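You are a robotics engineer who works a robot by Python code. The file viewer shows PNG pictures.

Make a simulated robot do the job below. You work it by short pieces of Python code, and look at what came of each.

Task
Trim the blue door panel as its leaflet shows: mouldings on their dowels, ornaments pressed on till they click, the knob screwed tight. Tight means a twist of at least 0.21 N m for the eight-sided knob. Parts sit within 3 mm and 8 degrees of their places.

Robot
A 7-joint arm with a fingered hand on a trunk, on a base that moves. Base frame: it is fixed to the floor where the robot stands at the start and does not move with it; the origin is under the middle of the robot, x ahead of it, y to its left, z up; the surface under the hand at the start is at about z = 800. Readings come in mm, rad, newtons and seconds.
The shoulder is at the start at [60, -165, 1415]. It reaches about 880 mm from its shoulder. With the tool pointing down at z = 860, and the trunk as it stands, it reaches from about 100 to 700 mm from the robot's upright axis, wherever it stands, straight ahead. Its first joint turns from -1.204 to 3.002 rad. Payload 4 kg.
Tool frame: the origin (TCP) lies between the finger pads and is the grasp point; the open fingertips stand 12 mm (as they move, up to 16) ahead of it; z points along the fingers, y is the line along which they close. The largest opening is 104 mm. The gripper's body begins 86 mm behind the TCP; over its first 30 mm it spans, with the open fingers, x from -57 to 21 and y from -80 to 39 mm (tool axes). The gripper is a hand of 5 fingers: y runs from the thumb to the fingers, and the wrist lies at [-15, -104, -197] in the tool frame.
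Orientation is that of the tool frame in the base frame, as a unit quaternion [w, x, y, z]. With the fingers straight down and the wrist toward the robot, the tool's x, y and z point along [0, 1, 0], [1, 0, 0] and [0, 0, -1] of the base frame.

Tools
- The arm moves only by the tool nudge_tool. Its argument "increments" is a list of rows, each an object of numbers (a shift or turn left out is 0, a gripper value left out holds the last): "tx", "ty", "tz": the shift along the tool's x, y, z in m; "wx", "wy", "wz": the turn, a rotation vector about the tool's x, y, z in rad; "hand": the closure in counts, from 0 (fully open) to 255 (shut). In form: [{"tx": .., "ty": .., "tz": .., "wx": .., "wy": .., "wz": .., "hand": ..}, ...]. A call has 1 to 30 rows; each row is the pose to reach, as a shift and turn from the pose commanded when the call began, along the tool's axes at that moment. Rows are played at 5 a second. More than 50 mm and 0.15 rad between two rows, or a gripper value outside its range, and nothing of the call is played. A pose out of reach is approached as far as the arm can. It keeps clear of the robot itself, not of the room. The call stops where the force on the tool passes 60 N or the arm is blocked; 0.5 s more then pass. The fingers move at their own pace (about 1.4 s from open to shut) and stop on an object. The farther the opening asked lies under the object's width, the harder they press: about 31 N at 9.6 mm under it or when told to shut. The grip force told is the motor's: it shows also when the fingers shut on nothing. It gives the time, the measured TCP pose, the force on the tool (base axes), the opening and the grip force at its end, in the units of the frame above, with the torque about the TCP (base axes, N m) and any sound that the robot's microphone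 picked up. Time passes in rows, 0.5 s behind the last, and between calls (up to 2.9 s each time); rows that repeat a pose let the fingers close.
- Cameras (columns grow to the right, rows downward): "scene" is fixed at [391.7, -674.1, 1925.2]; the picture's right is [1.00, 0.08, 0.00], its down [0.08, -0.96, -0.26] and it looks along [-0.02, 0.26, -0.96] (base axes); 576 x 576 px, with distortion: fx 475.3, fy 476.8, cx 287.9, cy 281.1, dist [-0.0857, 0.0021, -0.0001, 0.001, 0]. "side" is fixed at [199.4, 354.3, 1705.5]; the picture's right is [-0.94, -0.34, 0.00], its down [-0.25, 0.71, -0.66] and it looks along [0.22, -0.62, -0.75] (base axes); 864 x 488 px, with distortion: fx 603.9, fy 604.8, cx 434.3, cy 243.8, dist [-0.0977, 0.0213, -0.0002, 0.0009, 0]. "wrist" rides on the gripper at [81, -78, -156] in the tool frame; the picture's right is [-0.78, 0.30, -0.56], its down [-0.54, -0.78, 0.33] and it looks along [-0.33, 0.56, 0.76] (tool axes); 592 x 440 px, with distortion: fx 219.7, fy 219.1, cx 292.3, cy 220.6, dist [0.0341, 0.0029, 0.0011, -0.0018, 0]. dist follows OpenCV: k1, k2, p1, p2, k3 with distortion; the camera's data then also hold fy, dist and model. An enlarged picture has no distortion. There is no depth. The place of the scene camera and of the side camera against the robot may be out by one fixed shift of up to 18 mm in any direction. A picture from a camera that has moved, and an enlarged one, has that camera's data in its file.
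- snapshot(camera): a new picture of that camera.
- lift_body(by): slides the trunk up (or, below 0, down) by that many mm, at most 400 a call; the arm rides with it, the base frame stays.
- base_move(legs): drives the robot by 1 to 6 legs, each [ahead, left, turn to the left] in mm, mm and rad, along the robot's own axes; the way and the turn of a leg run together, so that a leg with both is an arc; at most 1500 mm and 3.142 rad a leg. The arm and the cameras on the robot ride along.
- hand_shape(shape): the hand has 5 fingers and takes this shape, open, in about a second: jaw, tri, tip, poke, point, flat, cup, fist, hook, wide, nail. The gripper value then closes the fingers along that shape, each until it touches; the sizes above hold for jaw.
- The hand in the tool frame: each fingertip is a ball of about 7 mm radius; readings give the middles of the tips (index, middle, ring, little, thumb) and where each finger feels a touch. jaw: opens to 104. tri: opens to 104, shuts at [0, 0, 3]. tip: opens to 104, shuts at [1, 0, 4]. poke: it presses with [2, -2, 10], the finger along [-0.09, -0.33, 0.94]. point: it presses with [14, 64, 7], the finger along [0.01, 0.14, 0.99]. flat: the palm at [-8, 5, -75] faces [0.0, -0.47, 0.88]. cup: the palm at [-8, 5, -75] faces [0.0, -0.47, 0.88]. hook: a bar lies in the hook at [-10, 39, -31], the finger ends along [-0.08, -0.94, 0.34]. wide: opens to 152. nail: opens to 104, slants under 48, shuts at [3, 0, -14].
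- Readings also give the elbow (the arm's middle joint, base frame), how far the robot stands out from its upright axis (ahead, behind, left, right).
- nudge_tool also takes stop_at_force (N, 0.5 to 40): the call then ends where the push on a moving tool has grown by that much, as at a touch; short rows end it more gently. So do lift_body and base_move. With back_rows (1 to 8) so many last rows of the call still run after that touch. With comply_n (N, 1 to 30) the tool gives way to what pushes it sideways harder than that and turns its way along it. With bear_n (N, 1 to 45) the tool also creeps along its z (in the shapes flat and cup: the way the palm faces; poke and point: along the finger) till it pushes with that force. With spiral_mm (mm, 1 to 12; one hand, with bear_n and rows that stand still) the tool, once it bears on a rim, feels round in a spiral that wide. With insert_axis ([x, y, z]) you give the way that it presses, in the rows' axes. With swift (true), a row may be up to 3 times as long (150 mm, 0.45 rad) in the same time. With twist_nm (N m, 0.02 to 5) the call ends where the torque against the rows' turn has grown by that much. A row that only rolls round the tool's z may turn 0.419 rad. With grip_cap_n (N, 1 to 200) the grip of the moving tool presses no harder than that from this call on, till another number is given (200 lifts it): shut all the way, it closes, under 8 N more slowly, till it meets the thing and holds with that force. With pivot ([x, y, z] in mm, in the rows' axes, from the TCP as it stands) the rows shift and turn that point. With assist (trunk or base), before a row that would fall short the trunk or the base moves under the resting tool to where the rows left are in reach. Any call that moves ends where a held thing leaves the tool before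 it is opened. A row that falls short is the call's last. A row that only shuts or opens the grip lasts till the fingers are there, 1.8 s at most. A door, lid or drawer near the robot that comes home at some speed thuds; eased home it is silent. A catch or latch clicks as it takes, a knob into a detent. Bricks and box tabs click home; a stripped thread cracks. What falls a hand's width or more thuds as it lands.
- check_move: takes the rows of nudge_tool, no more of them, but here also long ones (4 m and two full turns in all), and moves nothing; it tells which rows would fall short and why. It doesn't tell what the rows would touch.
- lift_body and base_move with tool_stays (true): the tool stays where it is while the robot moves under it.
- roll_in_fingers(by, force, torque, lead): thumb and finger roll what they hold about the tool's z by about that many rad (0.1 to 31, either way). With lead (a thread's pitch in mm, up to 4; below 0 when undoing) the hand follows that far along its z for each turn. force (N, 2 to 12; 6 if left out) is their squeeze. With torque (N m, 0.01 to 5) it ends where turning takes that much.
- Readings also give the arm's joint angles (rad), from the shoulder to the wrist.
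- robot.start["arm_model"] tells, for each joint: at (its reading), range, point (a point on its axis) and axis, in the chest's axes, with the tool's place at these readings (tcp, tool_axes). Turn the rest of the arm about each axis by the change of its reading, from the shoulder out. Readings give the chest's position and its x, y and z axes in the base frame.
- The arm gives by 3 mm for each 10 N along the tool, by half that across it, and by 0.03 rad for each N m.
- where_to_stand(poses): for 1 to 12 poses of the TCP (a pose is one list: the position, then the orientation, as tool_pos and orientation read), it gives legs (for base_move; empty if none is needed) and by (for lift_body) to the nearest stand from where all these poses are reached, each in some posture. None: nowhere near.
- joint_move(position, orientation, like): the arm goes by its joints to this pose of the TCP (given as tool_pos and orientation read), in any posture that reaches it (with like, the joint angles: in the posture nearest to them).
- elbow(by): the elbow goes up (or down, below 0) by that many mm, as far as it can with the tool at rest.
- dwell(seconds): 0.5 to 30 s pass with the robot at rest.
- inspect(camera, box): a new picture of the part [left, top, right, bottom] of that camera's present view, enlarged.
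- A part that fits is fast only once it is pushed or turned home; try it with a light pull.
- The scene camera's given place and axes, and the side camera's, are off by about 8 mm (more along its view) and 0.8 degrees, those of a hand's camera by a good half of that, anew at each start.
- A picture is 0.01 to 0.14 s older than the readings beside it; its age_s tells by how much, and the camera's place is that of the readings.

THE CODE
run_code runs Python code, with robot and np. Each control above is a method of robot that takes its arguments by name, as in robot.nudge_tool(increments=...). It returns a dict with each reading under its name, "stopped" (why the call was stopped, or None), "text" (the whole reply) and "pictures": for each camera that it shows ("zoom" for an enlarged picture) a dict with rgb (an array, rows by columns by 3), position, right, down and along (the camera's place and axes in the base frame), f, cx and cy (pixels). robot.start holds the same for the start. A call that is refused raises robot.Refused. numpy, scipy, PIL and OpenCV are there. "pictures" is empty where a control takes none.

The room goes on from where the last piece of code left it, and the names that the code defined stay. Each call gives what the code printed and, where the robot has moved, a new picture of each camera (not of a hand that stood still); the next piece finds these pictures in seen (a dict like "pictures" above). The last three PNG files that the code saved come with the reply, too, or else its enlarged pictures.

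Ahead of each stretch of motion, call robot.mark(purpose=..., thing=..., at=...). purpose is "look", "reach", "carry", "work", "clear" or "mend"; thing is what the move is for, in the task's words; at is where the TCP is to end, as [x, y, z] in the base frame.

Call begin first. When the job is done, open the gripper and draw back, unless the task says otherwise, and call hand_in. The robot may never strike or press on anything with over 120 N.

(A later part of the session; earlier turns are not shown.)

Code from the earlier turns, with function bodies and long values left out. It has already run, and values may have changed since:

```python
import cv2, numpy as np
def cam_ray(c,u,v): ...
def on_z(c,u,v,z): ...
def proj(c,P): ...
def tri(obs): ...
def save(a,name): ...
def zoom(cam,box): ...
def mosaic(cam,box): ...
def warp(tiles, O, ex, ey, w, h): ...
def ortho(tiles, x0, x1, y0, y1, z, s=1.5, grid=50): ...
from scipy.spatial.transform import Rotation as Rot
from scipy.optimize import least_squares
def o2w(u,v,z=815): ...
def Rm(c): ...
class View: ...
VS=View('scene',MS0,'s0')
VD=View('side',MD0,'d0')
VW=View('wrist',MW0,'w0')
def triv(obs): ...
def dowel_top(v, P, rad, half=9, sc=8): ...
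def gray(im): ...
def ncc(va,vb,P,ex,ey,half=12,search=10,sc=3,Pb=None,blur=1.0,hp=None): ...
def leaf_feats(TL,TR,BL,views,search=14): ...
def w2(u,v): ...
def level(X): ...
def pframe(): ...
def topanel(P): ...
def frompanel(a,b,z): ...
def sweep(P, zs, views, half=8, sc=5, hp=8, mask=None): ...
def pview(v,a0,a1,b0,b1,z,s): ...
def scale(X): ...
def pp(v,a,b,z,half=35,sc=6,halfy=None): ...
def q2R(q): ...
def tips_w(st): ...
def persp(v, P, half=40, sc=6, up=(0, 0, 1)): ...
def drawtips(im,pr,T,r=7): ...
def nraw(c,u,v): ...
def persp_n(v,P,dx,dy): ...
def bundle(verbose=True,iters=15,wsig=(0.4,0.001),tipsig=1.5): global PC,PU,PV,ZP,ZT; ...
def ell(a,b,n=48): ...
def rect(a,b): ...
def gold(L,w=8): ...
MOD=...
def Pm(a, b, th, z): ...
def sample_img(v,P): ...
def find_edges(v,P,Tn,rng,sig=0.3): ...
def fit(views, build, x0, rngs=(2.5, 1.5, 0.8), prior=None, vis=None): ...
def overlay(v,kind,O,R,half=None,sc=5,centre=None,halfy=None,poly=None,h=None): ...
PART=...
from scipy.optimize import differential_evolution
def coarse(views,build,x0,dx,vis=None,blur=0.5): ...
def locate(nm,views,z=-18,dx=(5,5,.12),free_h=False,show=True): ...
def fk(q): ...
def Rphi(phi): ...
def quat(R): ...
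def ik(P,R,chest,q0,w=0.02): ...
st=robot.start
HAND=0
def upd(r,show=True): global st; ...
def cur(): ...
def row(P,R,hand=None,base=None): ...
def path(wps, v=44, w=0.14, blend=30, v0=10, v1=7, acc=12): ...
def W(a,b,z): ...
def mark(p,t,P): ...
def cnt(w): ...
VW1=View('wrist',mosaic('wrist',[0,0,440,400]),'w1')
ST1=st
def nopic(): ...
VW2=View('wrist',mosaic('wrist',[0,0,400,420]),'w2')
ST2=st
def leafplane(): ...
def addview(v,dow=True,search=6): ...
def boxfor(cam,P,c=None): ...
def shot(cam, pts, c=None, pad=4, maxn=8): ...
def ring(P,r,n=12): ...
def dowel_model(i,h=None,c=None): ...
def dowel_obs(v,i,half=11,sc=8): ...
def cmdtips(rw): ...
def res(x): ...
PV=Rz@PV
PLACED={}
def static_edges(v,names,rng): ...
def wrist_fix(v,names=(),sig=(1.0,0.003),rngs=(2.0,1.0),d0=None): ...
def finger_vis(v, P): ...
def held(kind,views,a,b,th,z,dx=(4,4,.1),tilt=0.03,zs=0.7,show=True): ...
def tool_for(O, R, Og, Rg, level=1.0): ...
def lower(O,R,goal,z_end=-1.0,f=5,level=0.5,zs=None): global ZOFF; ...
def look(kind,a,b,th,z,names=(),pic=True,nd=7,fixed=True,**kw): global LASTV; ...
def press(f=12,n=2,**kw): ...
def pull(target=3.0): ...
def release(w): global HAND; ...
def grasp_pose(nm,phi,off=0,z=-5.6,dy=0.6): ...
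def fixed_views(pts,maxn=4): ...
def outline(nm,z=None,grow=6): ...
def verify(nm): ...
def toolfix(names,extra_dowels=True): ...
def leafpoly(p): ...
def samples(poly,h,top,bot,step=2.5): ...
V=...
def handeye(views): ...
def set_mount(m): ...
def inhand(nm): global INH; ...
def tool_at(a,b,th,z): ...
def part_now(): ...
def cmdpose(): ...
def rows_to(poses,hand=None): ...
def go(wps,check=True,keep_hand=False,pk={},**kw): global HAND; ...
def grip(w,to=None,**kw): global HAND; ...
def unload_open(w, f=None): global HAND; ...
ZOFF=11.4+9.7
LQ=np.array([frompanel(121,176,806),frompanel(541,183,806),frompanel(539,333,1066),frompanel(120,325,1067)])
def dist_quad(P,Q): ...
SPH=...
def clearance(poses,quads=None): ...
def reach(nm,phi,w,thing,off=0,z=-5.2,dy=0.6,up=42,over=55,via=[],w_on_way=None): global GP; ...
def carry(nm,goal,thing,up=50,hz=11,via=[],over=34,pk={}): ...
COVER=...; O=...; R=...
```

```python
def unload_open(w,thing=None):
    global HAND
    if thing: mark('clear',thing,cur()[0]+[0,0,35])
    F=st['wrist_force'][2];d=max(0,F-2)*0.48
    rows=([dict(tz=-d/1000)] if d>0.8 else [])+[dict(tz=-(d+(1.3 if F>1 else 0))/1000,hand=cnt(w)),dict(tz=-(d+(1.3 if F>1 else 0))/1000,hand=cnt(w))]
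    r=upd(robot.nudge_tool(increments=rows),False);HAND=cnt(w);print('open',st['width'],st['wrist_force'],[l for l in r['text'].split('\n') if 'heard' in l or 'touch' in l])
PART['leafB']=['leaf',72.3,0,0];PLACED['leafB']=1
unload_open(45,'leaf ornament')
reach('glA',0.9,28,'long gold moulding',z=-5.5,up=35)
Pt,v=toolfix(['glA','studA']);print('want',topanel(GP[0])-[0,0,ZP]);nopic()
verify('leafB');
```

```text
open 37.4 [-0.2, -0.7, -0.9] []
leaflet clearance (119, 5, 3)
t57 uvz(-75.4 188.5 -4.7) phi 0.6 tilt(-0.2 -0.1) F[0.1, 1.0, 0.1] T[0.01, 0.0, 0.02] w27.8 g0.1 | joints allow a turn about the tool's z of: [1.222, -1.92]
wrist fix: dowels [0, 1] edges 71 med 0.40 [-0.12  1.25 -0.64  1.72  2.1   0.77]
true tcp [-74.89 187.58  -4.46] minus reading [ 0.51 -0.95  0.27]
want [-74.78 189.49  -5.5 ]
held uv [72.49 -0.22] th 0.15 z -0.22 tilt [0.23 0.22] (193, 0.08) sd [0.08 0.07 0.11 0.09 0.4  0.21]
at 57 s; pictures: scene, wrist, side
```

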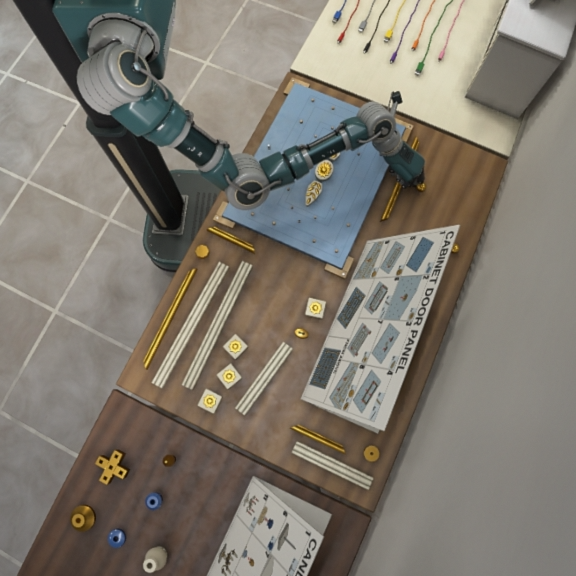

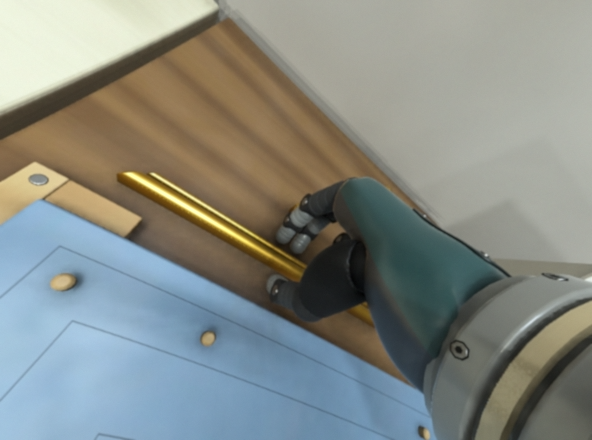

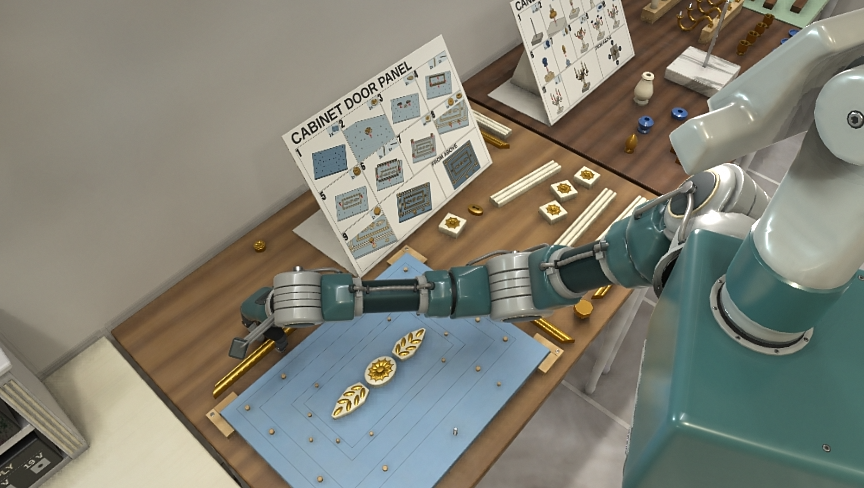

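```python
def samples(poly,h,top,bot,step=2.5):
    out=[]
    for i in range(len(poly)):
        p,q=poly[i],poly[(i+1)%len(poly)];L=np.linalg.norm(q-p);t=(q-p)/L
        n=max(1,int(L/step)) if L<60 else int(L/5)
        if top==2 and L<60: n=int(L/1.5)
        for k in range(n):
            m=p+(q-p)*(k+.5)/n
            if L>8 and min(np.linalg.norm(m-p),np.linalg.norm(m-q))<1.2: continue
            if top==1: out.append([*m,h,*t,0,1])
            if top==2 and L>60: out.append([*m,h,*t,0,2])
            if bot: out.append([*m,0,*t,0,0])
    return np.array(out)
def emask(kind,P,No,p,lim=0.12):
    f=((p-P)*No).sum(1)/np.linalg.norm(p-P,axis=1);return (kind==1)|((kind==0)&(f>lim))|((kind==2)&(f<-0.03)&(f>-0.55))
def fit(views,build,x0,rngs=(2.5,1.5,0.8),prior=None,vis=None):
    x=np.array(x0,float);S=samples(*build(x)[:4]);No0=np.stack([S[:,4],-S[:,3],0*S[:,3]],1)
    def pts(x):
        poly,h,top,bot,O,R=build(x);S[S[:,6]>0,2]=h;return O+S[:,:3]@R.T,S[:,3:6]@R.T,S[:,6],No0@R.T
    for rng in rngs:
        P,Tn,top,No=pts(x);obs=[]
        for v in views:
            p,R=v.pose();m=emask(top,P,No,p)&((P-p)@R[:,2]>30)
            if vis is not None: m&=vis(v,P)
            idx=np.nonzero(m)[0]
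            if len(idx)==0: continue
            Q,ok=find_edges(v,P[idx],Tn[idx],rng);idx=idx[ok];Q=Q[ok]
            n=np.cross(Q-p,Tn[idx]);n/=np.linalg.norm(n,axis=1)[:,None];obs.append((idx,n,p))
        def res(x):
            P=pts(x)[0];r=np.concatenate([((P[i]-p)*n).sum(1) for i,n,p in obs]);return np.concatenate([r,prior(x)]) if prior else r
        s=least_squares(res,x,loss='cauchy',f_scale=max(0.2,rng/5),x_scale='jac');x=s.x
    J=s.jac;return x,([len(o[0]) for o in obs],round(float(np.median(abs(s.fun))),2)),np.sqrt(np.diag(np.linalg.pinv(J.T@J)))*0.3
def coarse(views,build,x0,dx,vis=None,blur=0.5):
    poly,h,top,bot,O,R=build(x0);S=samples(poly,h,top,bot);G=[]
    P=O+S[:,:3]@R.T;Tn=S[:,3:6]@R.T;No=np.stack([S[:,4],-S[:,3],0*S[:,3]],1)@R.T
    for v in views:
        # gradients on a level plane through the part
        hx,hy=abs(poly).max(0)+[22,24];sc=4;C=O+R[:,2]*h/2;im=v.patch(C,hx,sc,R[:,0],R[:,1],hy);p=v.pose()[0]
        def pr(Q,C=C,p=p,hx=hx,hy=hy):
            d=Q-p;X=p+d*(((C-p)@R[:,2])/(d@R[:,2]))[:,None]-C;return np.stack([(X@R[:,0]+hx)*sc,(X@R[:,1]+hy)*sc],1)
        bad=cv2.dilate((im.sum(2)==0).astype(np.uint8),np.ones((13,13)))>0
        f=cv2.GaussianBlur(im.astype(np.float32),(0,0),blur*sc);gx=cv2.Sobel(f,-1,1,0)/8*sc;gy=cv2.Sobel(f,-1,0,1)/8*sc;gx[bad]=0;gy[bad]=0
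        m=emask(S[:,6],P,No,p)
        if vis is not None: m&=vis(v,P)
        t=pr(P+Tn)-pr(P);t/=np.linalg.norm(t,axis=1)[:,None];G.append((gx,gy,pr,m,np.stack([-t[:,1],t[:,0]],1)))
    def f(x):
        poly,h,top,bot,O,R=build(x);S[S[:,6]>0,2]=h;P=O+S[:,:3]@R.T;tot=0
        for gx,gy,pr,m,n in G:
            if not m.any(): continue
            q=np.round(pr(P[m])).astype(int);a=np.clip(q[:,0],0,gx.shape[1]-1);b=np.clip(q[:,1],0,gx.shape[0]-1)
            tot+=np.sqrt(np.minimum(np.linalg.norm(gx[b,a]*n[m,:1]+gy[b,a]*n[m,1:],axis=1),60)).sum()
        return -tot
    return differential_evolution(f,[(a-d,a+d) for a,d in zip(x0,dx)],popsize=15,maxiter=50,tol=1e-3,seed=1,polish=False).x
def static_edges(v,names,rng):
    obs=[];p,R=v.pose()
    for nm in names:
        k,a,b,th=PART[nm];pl,h,tp,bt=MOD[k];O,Rp=Pm(a,b,th,0 if nm in PLACED else -18);S=samples(pl,h,tp,bt,step=4)
        P=O+S[:,:3]@Rp.T;Tn=S[:,3:6]@Rp.T;No=np.stack([S[:,4],-S[:,3],0*S[:,3]],1)@Rp.T
        m=emask(S[:,6],P,No,p,0.15)&((P-p)@R[:,2]>40)&finger_vis(v,P)
        if not m.any(): continue
        P,Tn=P[m],Tn[m];Q,ok=find_edges(v,P,Tn,rng)
        if ok.any():
            n=np.cross(Q-p,Tn);n/=np.linalg.norm(n,axis=1)[:,None];obs.append((P[ok],n[ok]@R))
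    return (np.vstack([o[0] for o in obs]),np.vstack([o[1] for o in obs])) if obs else None
MOD['gl']=(gold(135),9,2,1);MOD['gs']=(gold(70),9,2,1);MOD['wl']=(rect(164,14),12,2,1);MOD['ws']=(rect(94,14),12,2,1)
for nm in('glA','glB','gsA','wlA','wsA'):
    k,a,b,th=PART[nm];x,q,sd=fit([VS,VD,VW],lambda x:(MOD[k][0],x[3],2,1,*Pm(*x[:3],-18)),[a,b,th,MOD[k][1]],rngs=(1,.7));print(nm,x[:2]-[a,b],np.degrees(x[2]-th),x[3],q)
grip(4,to=(GP[0]+PV*0.6,GP[1]))
assert st['gripper_force']>8
inhand('glA');carry('glA',(0,-62,np.pi),'long gold moulding',up=58,over=38)
O,R=look('gl',*part_now(),names=['ros','leafA'],dx=(4,4,.04),tilt=0.02)
```

```text
glA [ 0.11 -0.07] -0.0041644520719836785 7.6366317349501465 ([51, 101, 77], 0.09)
glB [-0.11  0.05] -0.04159524610697511 7.74208869565425 ([87, 114, 53], 0.11)
gsA [0.07 0.01] 0.03665698353326102 7.978504899667456 ([49, 75, 38], 0.1)
wlA [0.66 0.02] 0.015712474551658133 10.858551973106199 ([87, 146, 65], 0.09)
wsA [0.28 0.02] 0.0067799013640538345 11.420784805490406 ([37, 89, 46], 0.08)
t58 uvz(-77.8 188.7 -5.6) phi 0.6 tilt(-0.2 -0.1) F[-0.4, 0.2, -0.7] T[0.0, 0.0, -0.06] w13.4 g30.8 | touch: [[7.7, 7.0, 3.0], [-9.2, 7.6, 2.7], -, -, [0.6, -7.9, 1.8]] ; joints allow a turn about the tool's z of: [1.222, -1.92]
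in hand [-3.09  0.21 12.35]
leaflet clearance (138, 0, 3)
t61 uvz(-4.8 -62.5 26.0) phi -0.4 tilt(-0.3 -0.1) F[-0.1, -0.3, 0.8] T[-0.01, 0.03, -0.01] w10.6 g21.4 | touch: [[9.1, 8.5, 4.3], [-7.6, 8.1, 3.8], -, -, [0.4, -8.1, 2.4]] ; joints allow a turn about the tool's z of: [0.873, -4.887]
wrist fix: dowels [5, 9, 10, 13, 14, 15] edges 89 med 0.27 [ 1.23  0.62 -0.59  0.06 -2.   -0.07]
held uv [ -3.75 -62.78] th 179.15 z 12.93 tilt [ 0.61 -0.61] ([48, 43, 72], 0.1) sd [0.32 0.09 0.04 0.27 0.82 0.18]
at 61 s; pictures: scene, wrist, side, q.png
```

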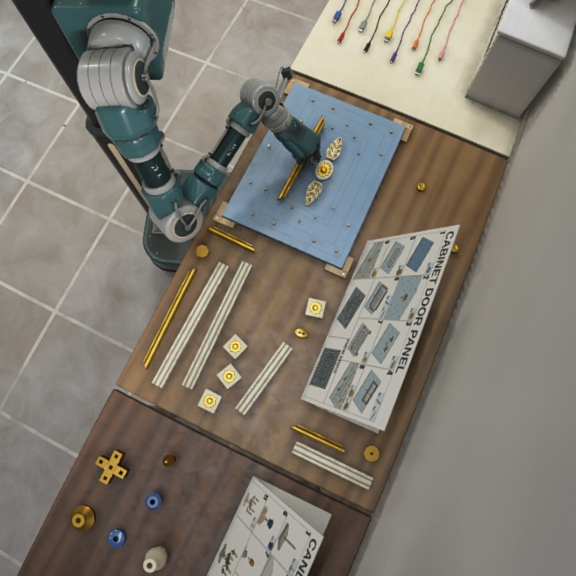

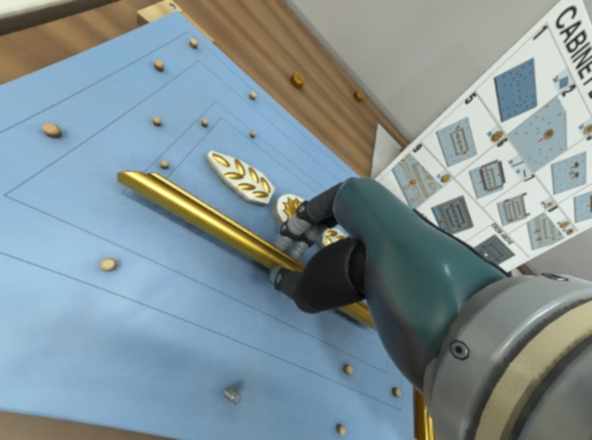

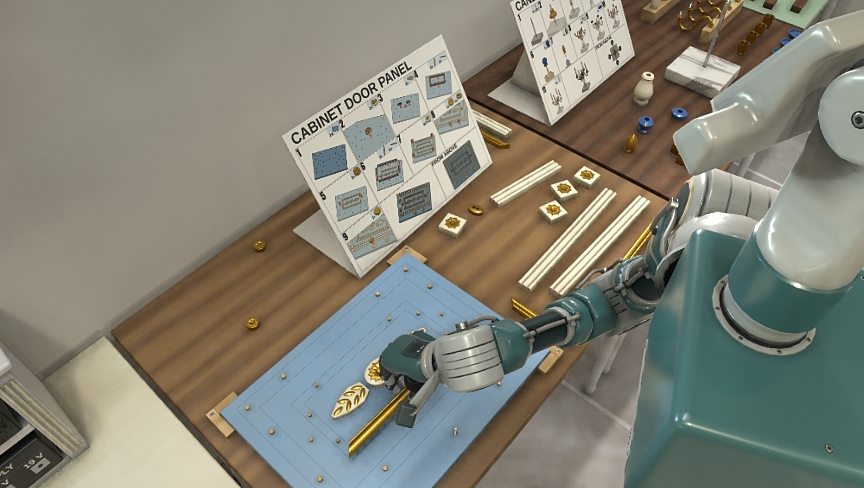

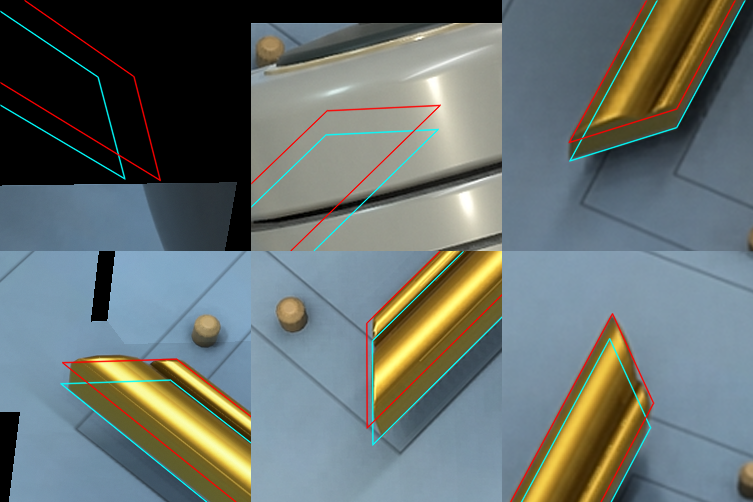

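```python
def endview(v,nm,e):
    k=PART[nm][0];O,R_=Pm(*PART[nm][1:],-18);pl=MOD[k][0];A,B=(pl[0],pl[1]) if e>0 else (pl[3],pl[2])
    A=O+R_@[*A,0];B=O+R_@[*B,0];wd=pl[1,1]-pl[0,1];ex=(B-A)/wd
    im=v.warp(A-ex*3+[0,0,17],ex/20,[0,0,-1/20],int((wd+6)*20),400).copy()
    for y in range(0,int(wd)+1,2): cv2.line(im,((y+3)*20,385),((y+3)*20,400),(255,0,0),1)
    for z in range(0,17,2): cv2.line(im,(0,(17-z)*20),(15,(17-z)*20),(255,0,0),1)
    return im
save(np.hstack([endview(VD,'gsA',1),endview(VD,'glB',-1),endview(VD,'wlA',-1)]),'q.png')
```

```text
at 61 s; pictures: q.png
```

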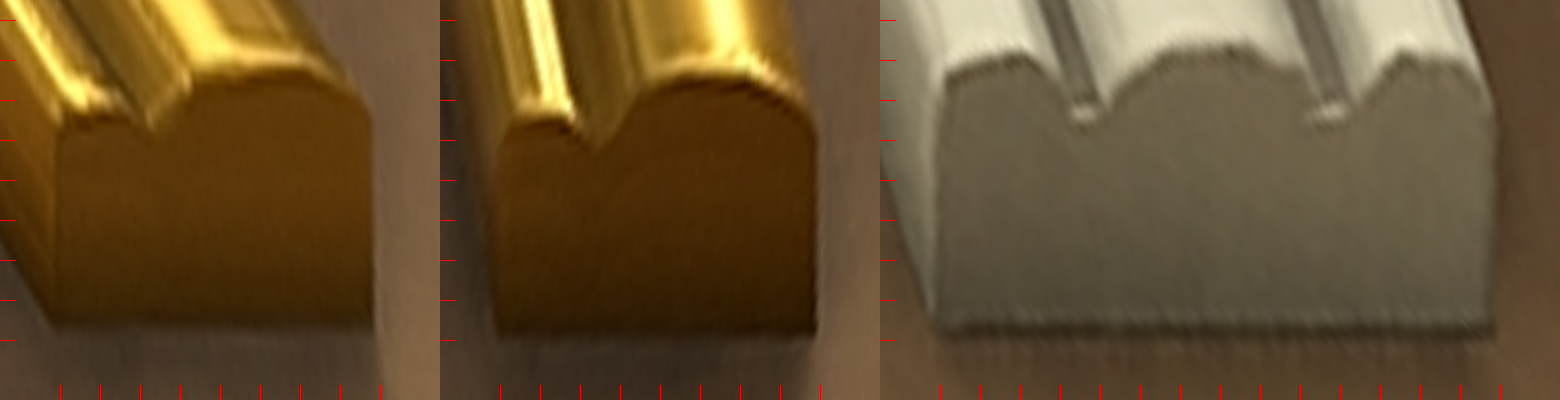

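```python
PROF={'g':(np.array([-8,-7.2,-6,-4.8,-3.2,-1.8,0,2.5,5,7,8])/8,[10,10.9,11.2,10.9,9.6,11.5,12.7,13.2,12.8,11.6,10.4]),
      'w':(np.array([-14,-12.8,-10.8,-8.8,-6.6,-4.5,-2.3,0,2.3,4.5,6.6,8.8,10.8,12.8,14])/14,[11.5,13.3,14,13.3,11,12.8,14.1,14.5,14.1,12.8,11,13.3,14,13.3,11.5])}
_s0=samples
def samples(poly,h,top,bot,step=2.5):
    S=_s0(poly,h,top,bot,step)
    if top==2:
        ys,zs=PROF['g' if poly[1,1]<10 else 'w'];out=[]
        for A,B in((poly[0],poly[1]),(poly[3],poly[2])):
            Q=np.c_[A+(B-A)*((ys+1)/2)[:,None],zs]
            for p,q in zip(Q[:-1],Q[1:]):
                t=(q-p)/np.linalg.norm(q-p);out.append([*(p+q)/2,*t,-1])
        S=np.vstack([S,out])
    return S
def emask(kind,P,No,p,lim=0.12):
    f=((p-P)*No).sum(1)/np.linalg.norm(p-P,axis=1);return (kind==1)|(kind==-1)|((kind==0)&(f>lim))|((kind==2)&(f<-0.03)&(f>-0.55))
def fit_shape(nm,V,mk,p0,h):
    k,a,b,th=PART[nm];x=np.array([a,b,th,*p0])
    S0_=samples(mk(*p0),h,2,1)
    def pts(x):
        S=S0_.copy();L0,w0=p0;L,w=x[3:]
        S[:,1]*=w/w0;S[:,0]+=np.sign(S[:,0])*(L-L0)*(abs(S[:,3])<0.9)
        O,R=Pm(*x[:3],-18);return O+S[:,:3]@R.T,S[:,3:6]@R.T,np.stack([S[:,4],-S[:,3],0*S[:,3]],1)@R.T
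    for rng in(1,.7):
        P,Tn,No=pts(x);obs=[]
        for v in V:
            p,R=v.pose();idx=np.nonzero(emask(S0_[:,6],P,No,p))[0];Q,ok=find_edges(v,P[idx],Tn[idx],rng);idx=idx[ok];n=np.cross(Q[ok]-p,Tn[idx]);n/=np.linalg.norm(n,axis=1)[:,None];obs.append((idx,n,p))
        s=least_squares(lambda x:np.concatenate([((pts(x)[0][i]-p)*n).sum(1) for i,n,p in obs]),x,loss='cauchy',f_scale=.2,x_scale='jac');x=s.x
    print(nm,x[:2]-[a,b],x[3:],np.median(abs(s.fun)).round(2));return x
for nm in('glA','glB'): fit_shape(nm,[VS,VD,VW],gold,(135,8),10.2)
fit_shape('gsA',[VS,VD,VW],gold,(70,8),10.2)
for nm in('wlA','wlB'): fit_shape(nm,[VS,VD,VW],rect,(164,14),11.5)
fit_shape('wsA',[VS,VD,VW],rect,(94,14),11.5)
nopic()
```

```text
glA [ 0.45 -0.55] [134.89   7.6 ] 0.11
glB [-0.23  0.28] [134.85   7.51] 0.08
gsA [0.35 0.05] [69.8   7.61] 0.11
wlA [-0.26 -0.01] [163.42  13.82] 0.07
wlB [-0.4  -0.04] [163.38  13.85] 0.09
wsA [-0.47  0.09] [93.43 13.91] 0.09
at 61 s; pictures: none, as the robot has not moved
```

```python
MOD['gl']=(gold(134.85,7.65),10.2,2,1);MOD['gs']=(gold(69.85,7.65),10.2,2,1);MOD['wl']=(rect(163.45,13.85),11.5,2,1);MOD['ws']=(rect(93.45,13.85),11.5,2,1)
for nm in('glB','gsA','gsB','wlA','wlB','wsA','wsB'): locate(nm,[VS,VD,VW] if nm[-2:]!='sB' else [VS],dx=(1.5,1.5,.02))
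x,(O,R)=held('gl',LASTV,-2.5,-62.8,np.radians(179.2),13.3,dx=(3,2,.01),tilt=0.02)
def ends(kind,O,R,V,half=20):
    L=abs(MOD[kind][0]).max();save(np.vstack([np.hstack([overlay(v,kind,O,R,half=half,sc=7,centre=O+R[:,0]*(L-8)*e+[0,0,5]) for v in V]) for e in(-1,1)]),'q.png')
ends('gl',O,R,LASTV)
```

```text
glB [ 502.17 -182.14] 1.42 h 10.2 ([98, 132, 63], 0.1) [0.12 0.03]
gsA [ 262.45 -134.77] -91.6 h 10.2 ([68, 91, 46], 0.11) [0.04 0.11]
gsB [603.93 256.16] -89.59 h 10.2 ([47], 0.05) [0.06 0.17]
wlA [467.53 -67.8 ] 1.01 h 11.5 ([115, 174, 93], 0.06) [0.05 0.02]
wlB [ 494.34 -126.23] -1.6 h 11.5 ([123, 174, 63], 0.1) [0.05 0.03]
wsA [535.36  87.54] -10.8 h 11.5 ([65, 117, 74], 0.1) [0.05 0.04]
wsB [644.39 307.37] 89.81 h 11.5 ([65], 0.0) [0.05 0.06]
held uv [ -3.38 -62.34] th 179.32 z 12.92 tilt [-3.43  0.15] ([57, 54, 91], 0.11) sd [0.16 0.07 0.03 0.17 0.68 0.1 ]
at 61 s; pictures: q.png
```

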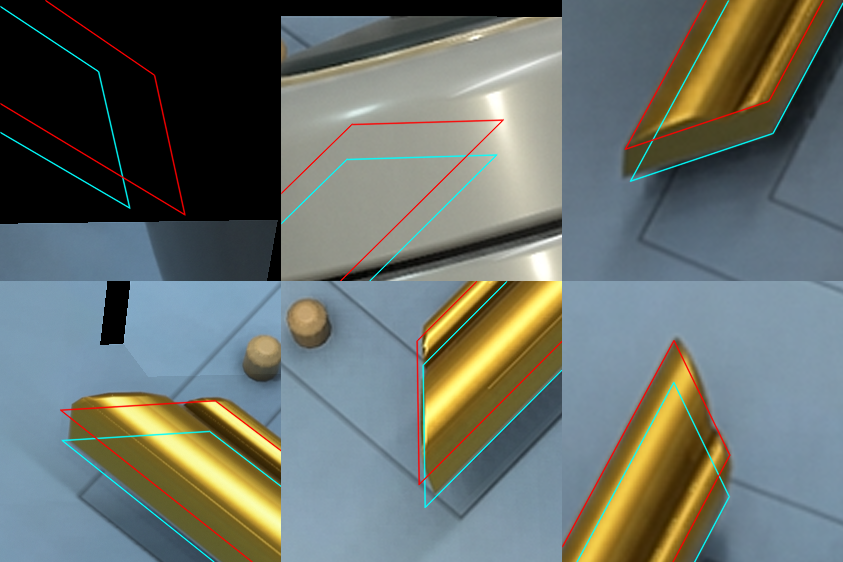

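```python
def lower(O,R,goal,f=7,level=(0.3,0.8),zs=None,**kw):
    # level: share of the part's roll (about its x) and pitch (about its y) that is taken out
    global ZOFF
    a,b,th=goal;z0=O[2]-ZP;P0,R0=cur();Og,Rg=Pm(a,b,th,0);w=Rg.T@Rot.from_matrix(Rg@R.T).as_rotvec();w[:2]*=level;D=Rot.from_rotvec(Rg@w).as_matrix()
    zs=zs or [max(min(z0,10.5),z0-2),9.5,8.5,7.5,6,4.5,3,1.5,0,-1.5,-2.5]
    ps=[(Og+[0,0,z]+D@(P0-O),D@R0) for z in zs];ZOFF=P0[2]-O[2]
    r=upd(robot.nudge_tool(increments=rows_to(ps),stop_at_force=f,**kw));print('   part bottom at %.1f'%zb());return r
def zb(): return cur()[0][2]-ZOFF-ZP
mark('work','long gold moulding',tool_at(0,-62,np.pi,0)[0])
lower(O+PV*-0.1,R,(0,-62,np.pi),level=(0.1,0.8))
if zb()<2.5:
    press(10,n=2);COVER|={19,20}
    O,R=look('gl',0,-62,np.pi,0.3,names=['ros','leafA'],zs=1.5,dx=(2,2,.01),pic=False)
```

```text
t64 uvz(-3.0 -61.9 11.9) phi 0.3 tilt(-0.8 -0.3) F[1.9, 0.8, 4.6] T[-0.04, -0.05, -0.03] w10.9 g22.0 | touch: [[9.2, 8.2, 4.1], [-8.2, 7.3, 3.1], -, -, [0.2, -7.8, 2.6]] ; joints allow a turn about the tool's z of: [0.873, -4.887]
   part bottom at -1.2
t64 uvz(-1.0 -61.5 11.3) phi 0.2 tilt(-0.6 -0.3) F[2.4, -0.4, 8.3] T[0.0, -0.05, -0.05] w10.8 g21.9 | mean force: [2.5, 0.45, 6.19] ; touch: [[9.1, 7.3, 3.5], [-7.5, 7.4, 3.1], -, -, [-0.3, -7.9, 2.6]] ; joints allow a turn about the tool's z of: [0.873, -4.887]
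   part bottom at -1.8
wrist fix: dowels [5, 9, 10, 11, 13, 14, 15] edges 89 med 0.35 [-0.47  0.43 -0.02 -0.19 -1.92 -0.31]
held uv [ -0.52 -61.81] th 180.00 z -1.64 tilt [-8.04  0.07] ([57, 54, 90], 0.09) sd [0.16 0.06 0.03 0.16 0.58 0.1 ]
at 64 s; pictures: scene, wrist, side
```

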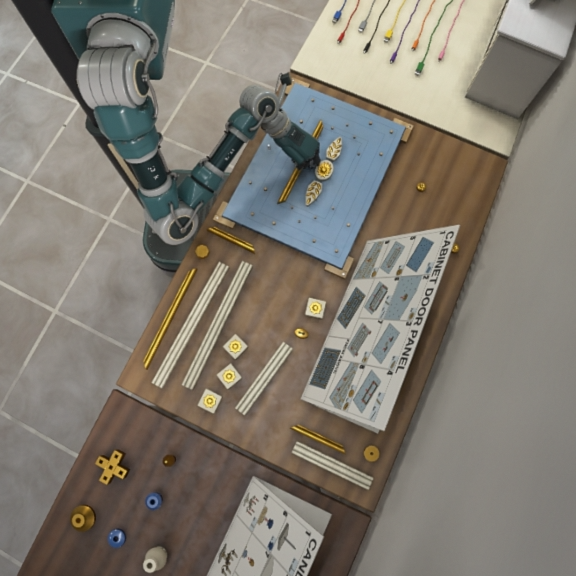

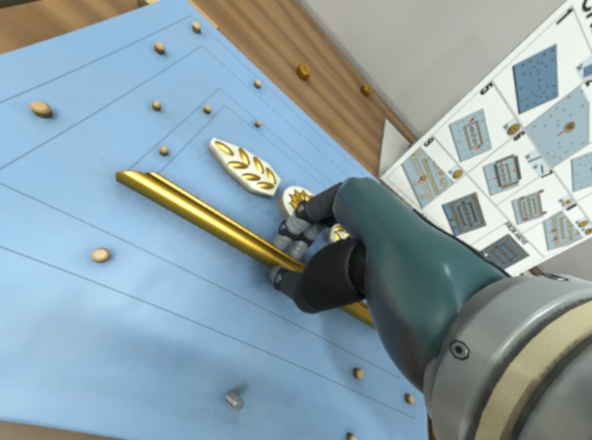

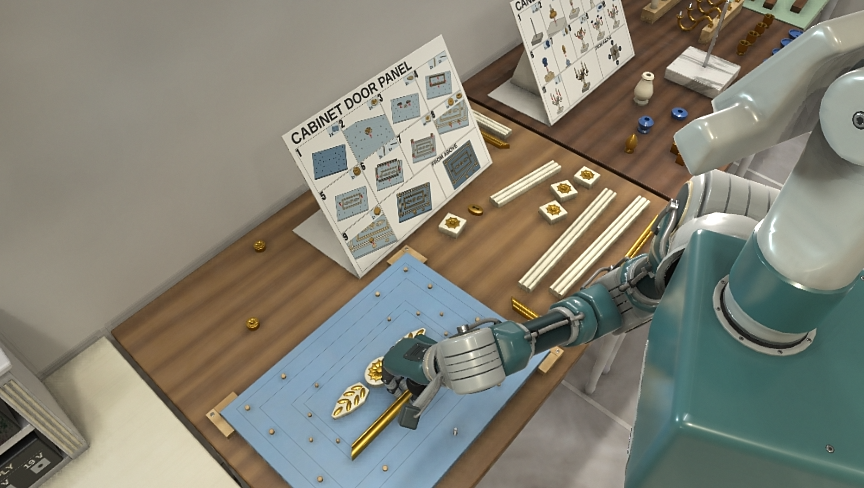

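```python
PART['glA']=['gl',-0.3,-62,np.pi];PLACED['glA']=1
unload_open(30,'long gold moulding')
reach('gsA',-91.6,28,'short gold moulding',off=-20,z=-5.7,up=38,over=62)
Pt,v=toolfix(['gsA']);print('want',topanel(GP[0])-[0,0,ZP])
V=verify('glA');ends('gl',*Pm(0,-62,np.pi,0),V,half=16)
```

```text
open 21.2 [-0.8, 0.7, 1.9] ['touch: [[5.9, 17.5, 11.7], [-11.4, 15.0, 11.6], -, -, -]']
leaflet clearance (225, 4, 0)
CHECK: would fall short: row 12, 13, 14, 15 (row 12: the arm would meet the robot's body; short by 17.0 mm and 0.105 rad; another posture of the arm reaches the last pose; with assist the robot looks for a place from which the rows are in reach)
fingertips at the last pose, as now bent (base frame): [[252.0, -315.0, 810.0], [236.0, -310.0, 811.0], [229.0, -281.0, 878.0], [219.0, -275.0, 883.0], [258.0, -277.0, 811.0]]
Traceback (most recent call last):
  File "code51", line 4, in <module>
    reach('gsA',-91.6,28,'short gold moulding',off=-20,z=-5.7,up=38,over=62)
    ~~~~~^^^^^^^^^^^^^^^^^^^^^^^^^^^^^^^^^^^^^^^^^^^^^^^^^^^^^^^^^^^^^^^^^^^
  File "code42", line 21, in reach
    return go(wps,pk=dict(blend=25))
  File "code36", line 18, in go
    if 'every row is in reach' not in c['text']: print('CHECK:',c['text']);raise RuntimeError('check')
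                                                                           ^^^^^^^^^^^^^^^^^^^^^^^^^^^
RuntimeError: check
at 65 s; pictures: scene, wrist, side
```

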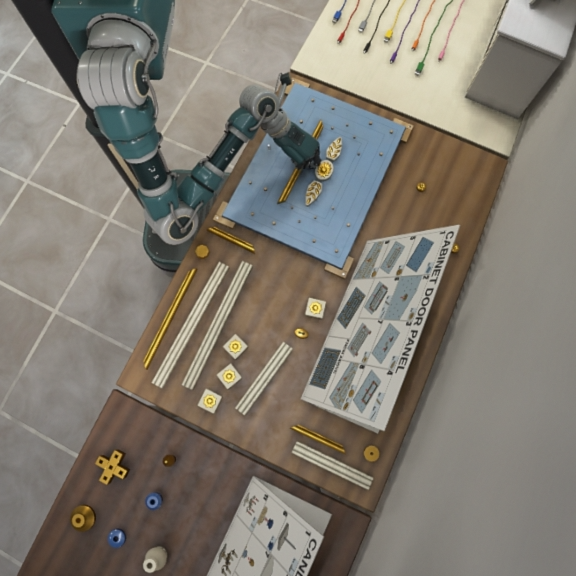

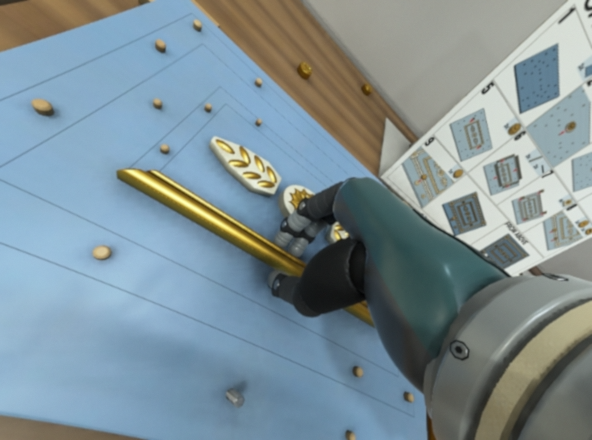

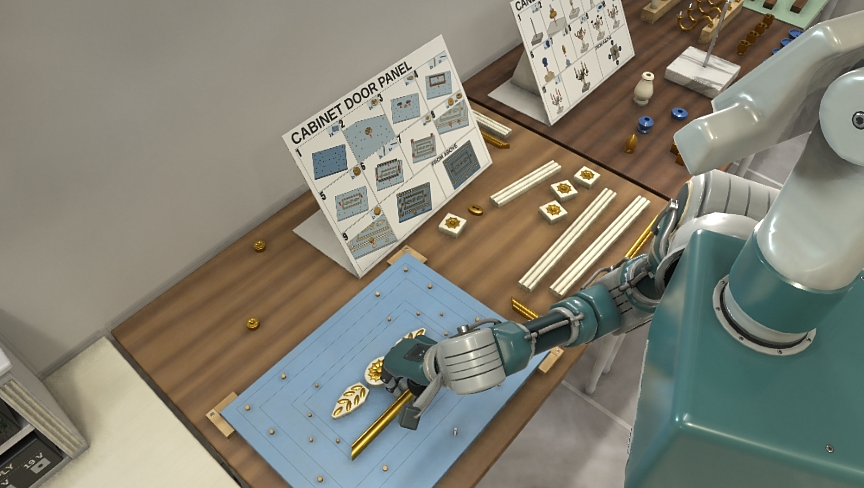

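```python
G,R=GP
def chk(wps,base=None):
    base=base or cmdpose();ps=path(wps,blend=25,v1=4)
    if len(ps)>30: ps=[ps[int(round(i))] for i in np.linspace(0,len(ps)-1,30)]
    c=robot.check_move(increments=[row(P,R_,None,base) for P,R_,h in ps]);return len(ps),c['text'].split('\n')[0]
P0,R0=cur();base=cmdpose()
print(chk([(P0+[0,0,38],R0),(W(260,-20,55),Rphi(-50)),(G+[0,0,62],R),(G,R)],base))
print(chk([(P0+[0,0,38],R0),(G+[0,0,62],Rphi(0)),(G+[0,0,62],R),(G,R)],base))
print(robot.where_to_stand(poses=[[*map(float,G),*quat(R)]])['text'])
def swivels(P,R,chest,n=12):
    out=[];rs=np.random.RandomState(0)
    for i in range(n):
        q,e,pts=ik(P,R,chest,np.array(st['joint angles'])+rs.randn(7)*0.5*(i>0))
        if e<1: out.append((q,topanel(pts[3])))
    return out
for dz in(0,100,170):
    print('trunk',dz)
    for q,e in sorted(swivels(G,R,np.array(st['chest position'])+[0,0,dz],8),key=lambda t:t[1][0]): print('  ',q,e.round())
V=verify('glA');ends('gl',*Pm(0,-62,np.pi,0),V,half=16)
```

```text
(17, "would fall short: row 15, 16, 17 (row 15: the arm would meet the robot's body; short by 10.0 mm and 0.0 rad; another posture of the arm reaches the last pose; with assist the robot looks for a place from which the rows are in reach)")
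(23, 'would fall short: row 6, 7, 8, 9, 10, 11, 12, 13, 14, 15, 16, 17, 18, 19, 20, 21 (row 6: joint 4 at its end (1 is at the shoulder); short by 42.0 mm and 0.0 rad; another posture of the arm reaches the last pose; with assist the robot looks for a place from which the rows are in reach)')
legs: []
by: 0.0
trunk 0
   [-0.31 -0.12  0.18  2.25 -0.75 -1.95  1.48] [ 202. -431.  917.]
   [-0.32 -0.07  0.15  2.25 -0.71 -1.99  1.52] [ 218. -428.  917.]
   [-0.32 -0.06  0.14  2.25 -0.7  -2.    1.53] [ 223. -427.  916.]
   [-0.32 -0.06  0.14  2.25 -0.7  -2.    1.53] [ 223. -427.  916.]
trunk 100
   [-0.35 -0.13  0.19  1.97 -0.69 -1.69  1.69] [ 204. -444. 1021.]
   [-0.36 -0.05  0.14  1.97 -0.63 -1.74  1.75] [ 229. -440. 1021.]
   [-0.37  0.1   0.03  1.97 -0.51 -1.83  1.89] [ 275. -425. 1023.]
   [-0.37  0.19 -0.04  1.97 -0.42 -1.87  1.98] [ 301. -414. 1027.]
   [-0.37  0.21 -0.05  1.97 -0.4  -1.88  2.  ] [ 307. -410. 1028.]
   [-0.36  0.33 -0.15  1.97 -0.28 -1.93  2.13] [ 342. -389. 1037.]
   [-0.36  0.35 -0.16  1.97 -0.26 -1.93  2.15] [ 345. -386. 1038.]
trunk 170
   [-0.33 -0.1   0.19  1.73 -0.67 -1.54  1.83] [ 210. -434. 1088.]
   [-0.34 -0.02  0.11  1.73 -0.59 -1.59  1.9 ] [ 236. -428. 1088.]
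   [-0.34  0.1  -0.    1.73 -0.49 -1.66  2.01] [ 273. -416. 1090.]
   [-0.34  0.23 -0.12  1.73 -0.36 -1.71  2.14] [ 309. -397. 1096.]
   [-0.34  0.23 -0.12  1.73 -0.36 -1.71  2.14] [ 309. -397. 1096.]
   [-0.31  0.35 -0.24  1.73 -0.24 -1.75  2.26] [ 339. -375. 1104.]
   [-0.31  0.35 -0.24  1.73 -0.24 -1.75  2.26] [ 339. -375. 1104.]
   [ 0.55  0.9  -1.66  1.73 -2.49  1.55  0.02] [ 400. -138. 1221.]
held uv [ -0.5  -61.84] th 179.97 z -1.90 tilt [-8.31 -0.02] ([60, 91], 0.1) sd [0.18 0.07 0.04 0.19 0.66 0.12]
at 65 s; pictures: scene, wrist, side, q.png
```

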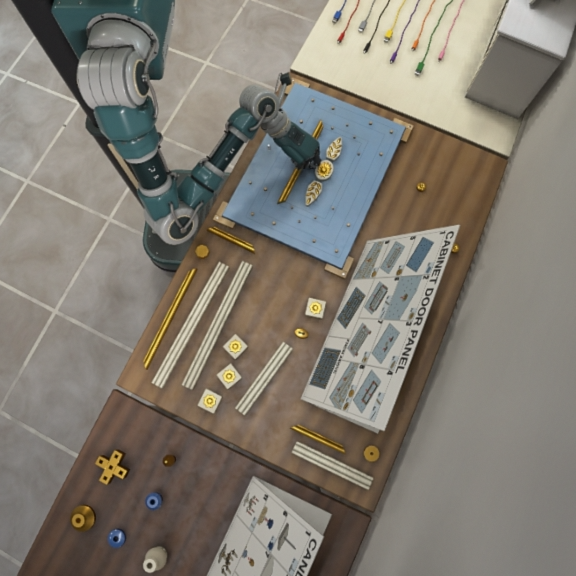

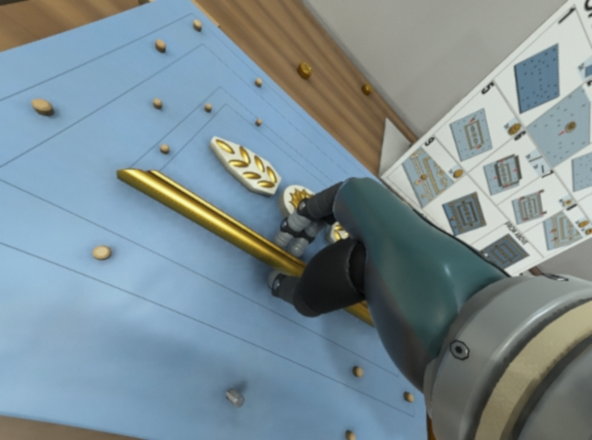

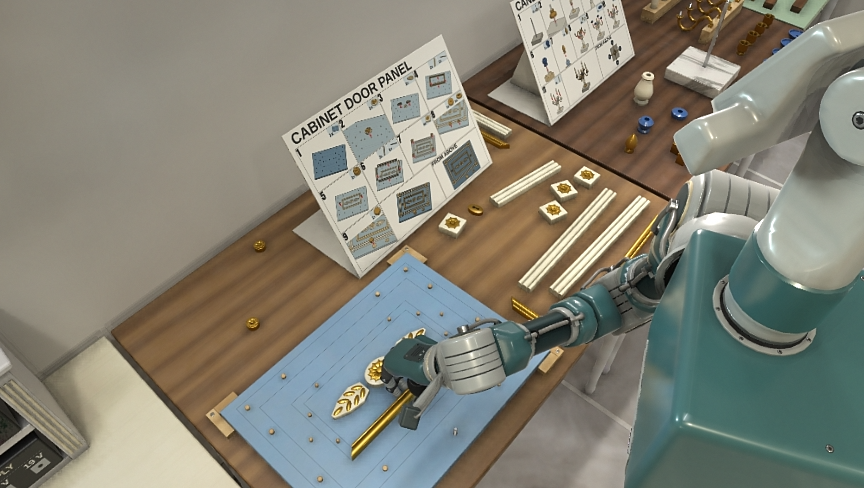

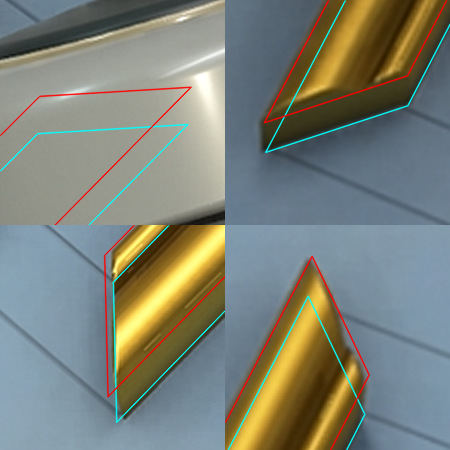

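```python
mark('clear','long gold moulding',cur()[0]+[0,0,100])
upd(robot.lift_body(by=100))
reach('gsA',-91.6,28,'short gold moulding',off=-20,z=-5.7,up=0,over=55)
Pt,v=toolfix(['gsA']);print('want',topanel(GP[0])-[0,0,ZP])
V=fixed_views(outline('glA'));print([len(v.raw) for v in V])
def fit_shape2(kind,a,b,th,z,V):
    pl,h=MOD[kind][:2];S0_=samples(pl,h,2,1);L0,w0=abs(pl[:,0]).max(),pl[1,1];x=np.array([a,b,th,L0,w0,0,0]);base=Pm
    def pts(x):
        S=S0_.copy();S[:,1]*=x[4]/w0;S[:,0]+=np.sign(S[:,0])*(x[3]-L0)*(abs(S[:,3])<0.9);S[S[:,6]==-1,2]+=x[5];S[S[:,6]==2,2]+=x[6]
        O,R=Pm(*x[:3],z);return O+S[:,:3]@R.T,S[:,3:6]@R.T,np.stack([S[:,4],-S[:,3],0*S[:,3]],1)@R.T
    for rng in(1.5,1,.7):
        P,Tn,No=pts(x);obs=[]
        for v in V:
            p,R=v.pose();idx=np.nonzero(emask(S0_[:,6],P,No,p))[0];Q,ok=find_edges(v,P[idx],Tn[idx],rng);idx=idx[ok];n=np.cross(Q[ok]-p,Tn[idx]);n/=np.linalg.norm(n,axis=1)[:,None];obs.append((idx,n,p))
        s=least_squares(lambda x:np.concatenate([((pts(x)[0][i]-p)*n).sum(1) for i,n,p in obs]+[x[5:]*0.05]),x,loss='cauchy',f_scale=.2,x_scale='jac');x=s.x
    print(x,np.median(abs(s.fun)).round(2),np.sqrt(np.diag(np.linalg.pinv(s.jac.T@s.jac)))*0.2);return x
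fit_shape2('gl',0,-62,np.pi,0,V+[LASTV[0]]);ends('gl',*Pm(0,-62,np.pi,0),V,half=16)
```

```text
t67 uvz(-1.5 -62.9 111.3) phi 0.3 tilt(-0.5 -0.5) F[-1.0, -0.9, -0.5] T[-0.04, -0.01, 0.02] w32.1 g0.0 | 
leaflet clearance (234, 15, 8)
t70 uvz(264.7 -115.1 -2.5) phi -91.6 tilt(0.1 0.1) F[-0.4, 0.1, 1.1] T[0.01, 0.02, -0.01] w29.8 g0.1 | joints allow a turn about the tool's z of: [0.698, -2.793]
wrist fix: dowels [7, 8] edges 43 med 0.32 [ 1.65 -1.41  1.02  1.18 -0.21 -1.2 ]
true tcp [ 267.05 -115.9    -1.89] minus reading [ 2.32 -0.82  0.65]
want [ 263.6 -114.8   -5.7]
[3, 3]
[  0.8  -62.3    3.14 134.53   8.09  -0.4   -1.21] 0.0 [0.09 0.02 0.   0.11 0.02 0.21 0.09]
at 70 s; pictures: scene, wrist, side, q.png
```

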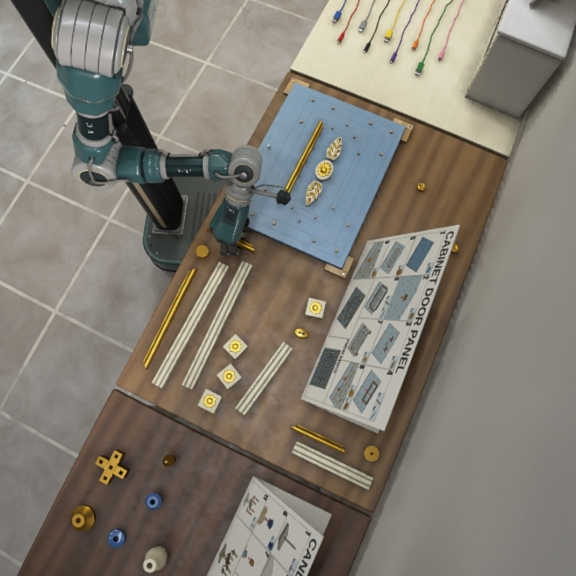

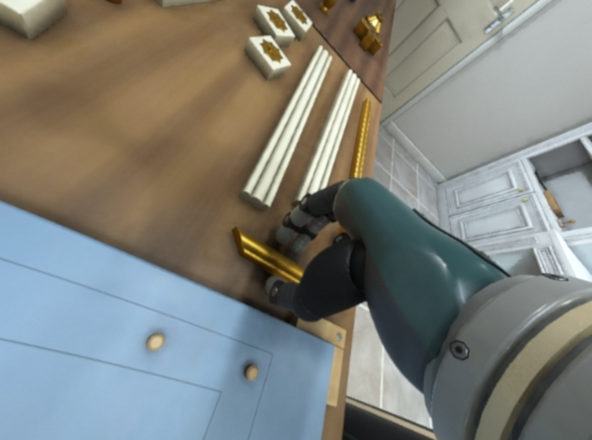

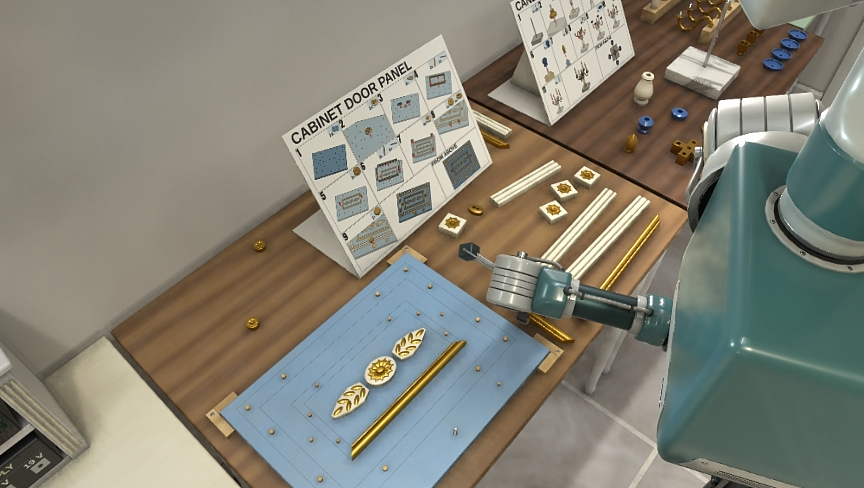

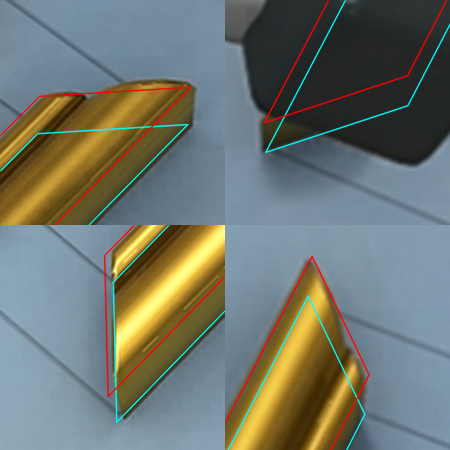

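```python
PROF['g']=(PROF['g'][0],np.array(PROF['g'][1])-0.5);MOD['gl']=(gold(134.55,8.0),9.0,2,1);MOD['gs']=(gold(69.55,8.0),9.0,2,1);PART['glA']=['gl',0.8,-62.3,np.pi]
Pc,Rc=cmdpose();print(topanel(Pc)-[0,0,ZP],Rot.from_matrix(Rc@cur()[1].T).as_rotvec()*1000)
print(st['text']);P0,R0=cur();print(R0.T@(v.p0-P0))
for vv,s_ in((VW,robot.start),(VW1,ST1),(VW2,ST2)): print(q2R(s_['orientation']).T@(vv.p0-np.array(s_['tool_pos'])))
im,pr=persp(v,Pt,40,5);drawtips(im,pr,tips_w(st)[[0,1,4]]+Pt-cur()[0]);save(np.hstack([im,overlay(v,'gs',*Pm(*PART['gsA'][1:],-18),half=40,sc=5,centre=Pt+PV*25)]),'q.png')
```

```text
[ 264.01 -114.57   -5.73] [ 2.35  1.57 -0.99]
clock: 70.5
tool_pos: [249.8, -296.9, 816.2]
orientation: [0.001, 0.981, -0.195, 0.001]
wrist_force: [-0.4, 0.1, 1.1]
torque: [0.01, 0.02, -0.01]
width: 29.8
gripper_force: 0.1
shape: tri
fingertips: [[8.4, 20.6, 3.9], [-7.3, 21.1, 4.0], [-25.5, -7.0, -54.9], [-36.3, -7.7, -61.7], [-0.1, -22.4, 2.7]]
joint angles: [-0.375, 0.117, 0.003, 1.979, -0.497, -1.852, 1.909]
elbow: [-48.1, -204.8, 1020.7]
joints allow a turn about the tool's z of: [0.698, -2.793]
trunk travel left (down, up): [-840.0, 70.0]
robot x, y, heading: [-0.1, -1.7, -0.0]
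stands out: [321.0, 240.0, 240.0, 352.0]
chest position: [1.3, -2.5, 1344.8]
chest axes: [[1.0, 0.0, -0.0003], [0.0, 1.0, 0.0021], [0.0003, -0.0021, 1.0]]
[  81.8   -77.83 -155.53]
[  84.35  -77.2  -157.86]
[  80.42  -76.68 -157.  ]
[  81.9   -77.77 -156.3 ]
at 70 s; pictures: scene, wrist, side, q.png
```

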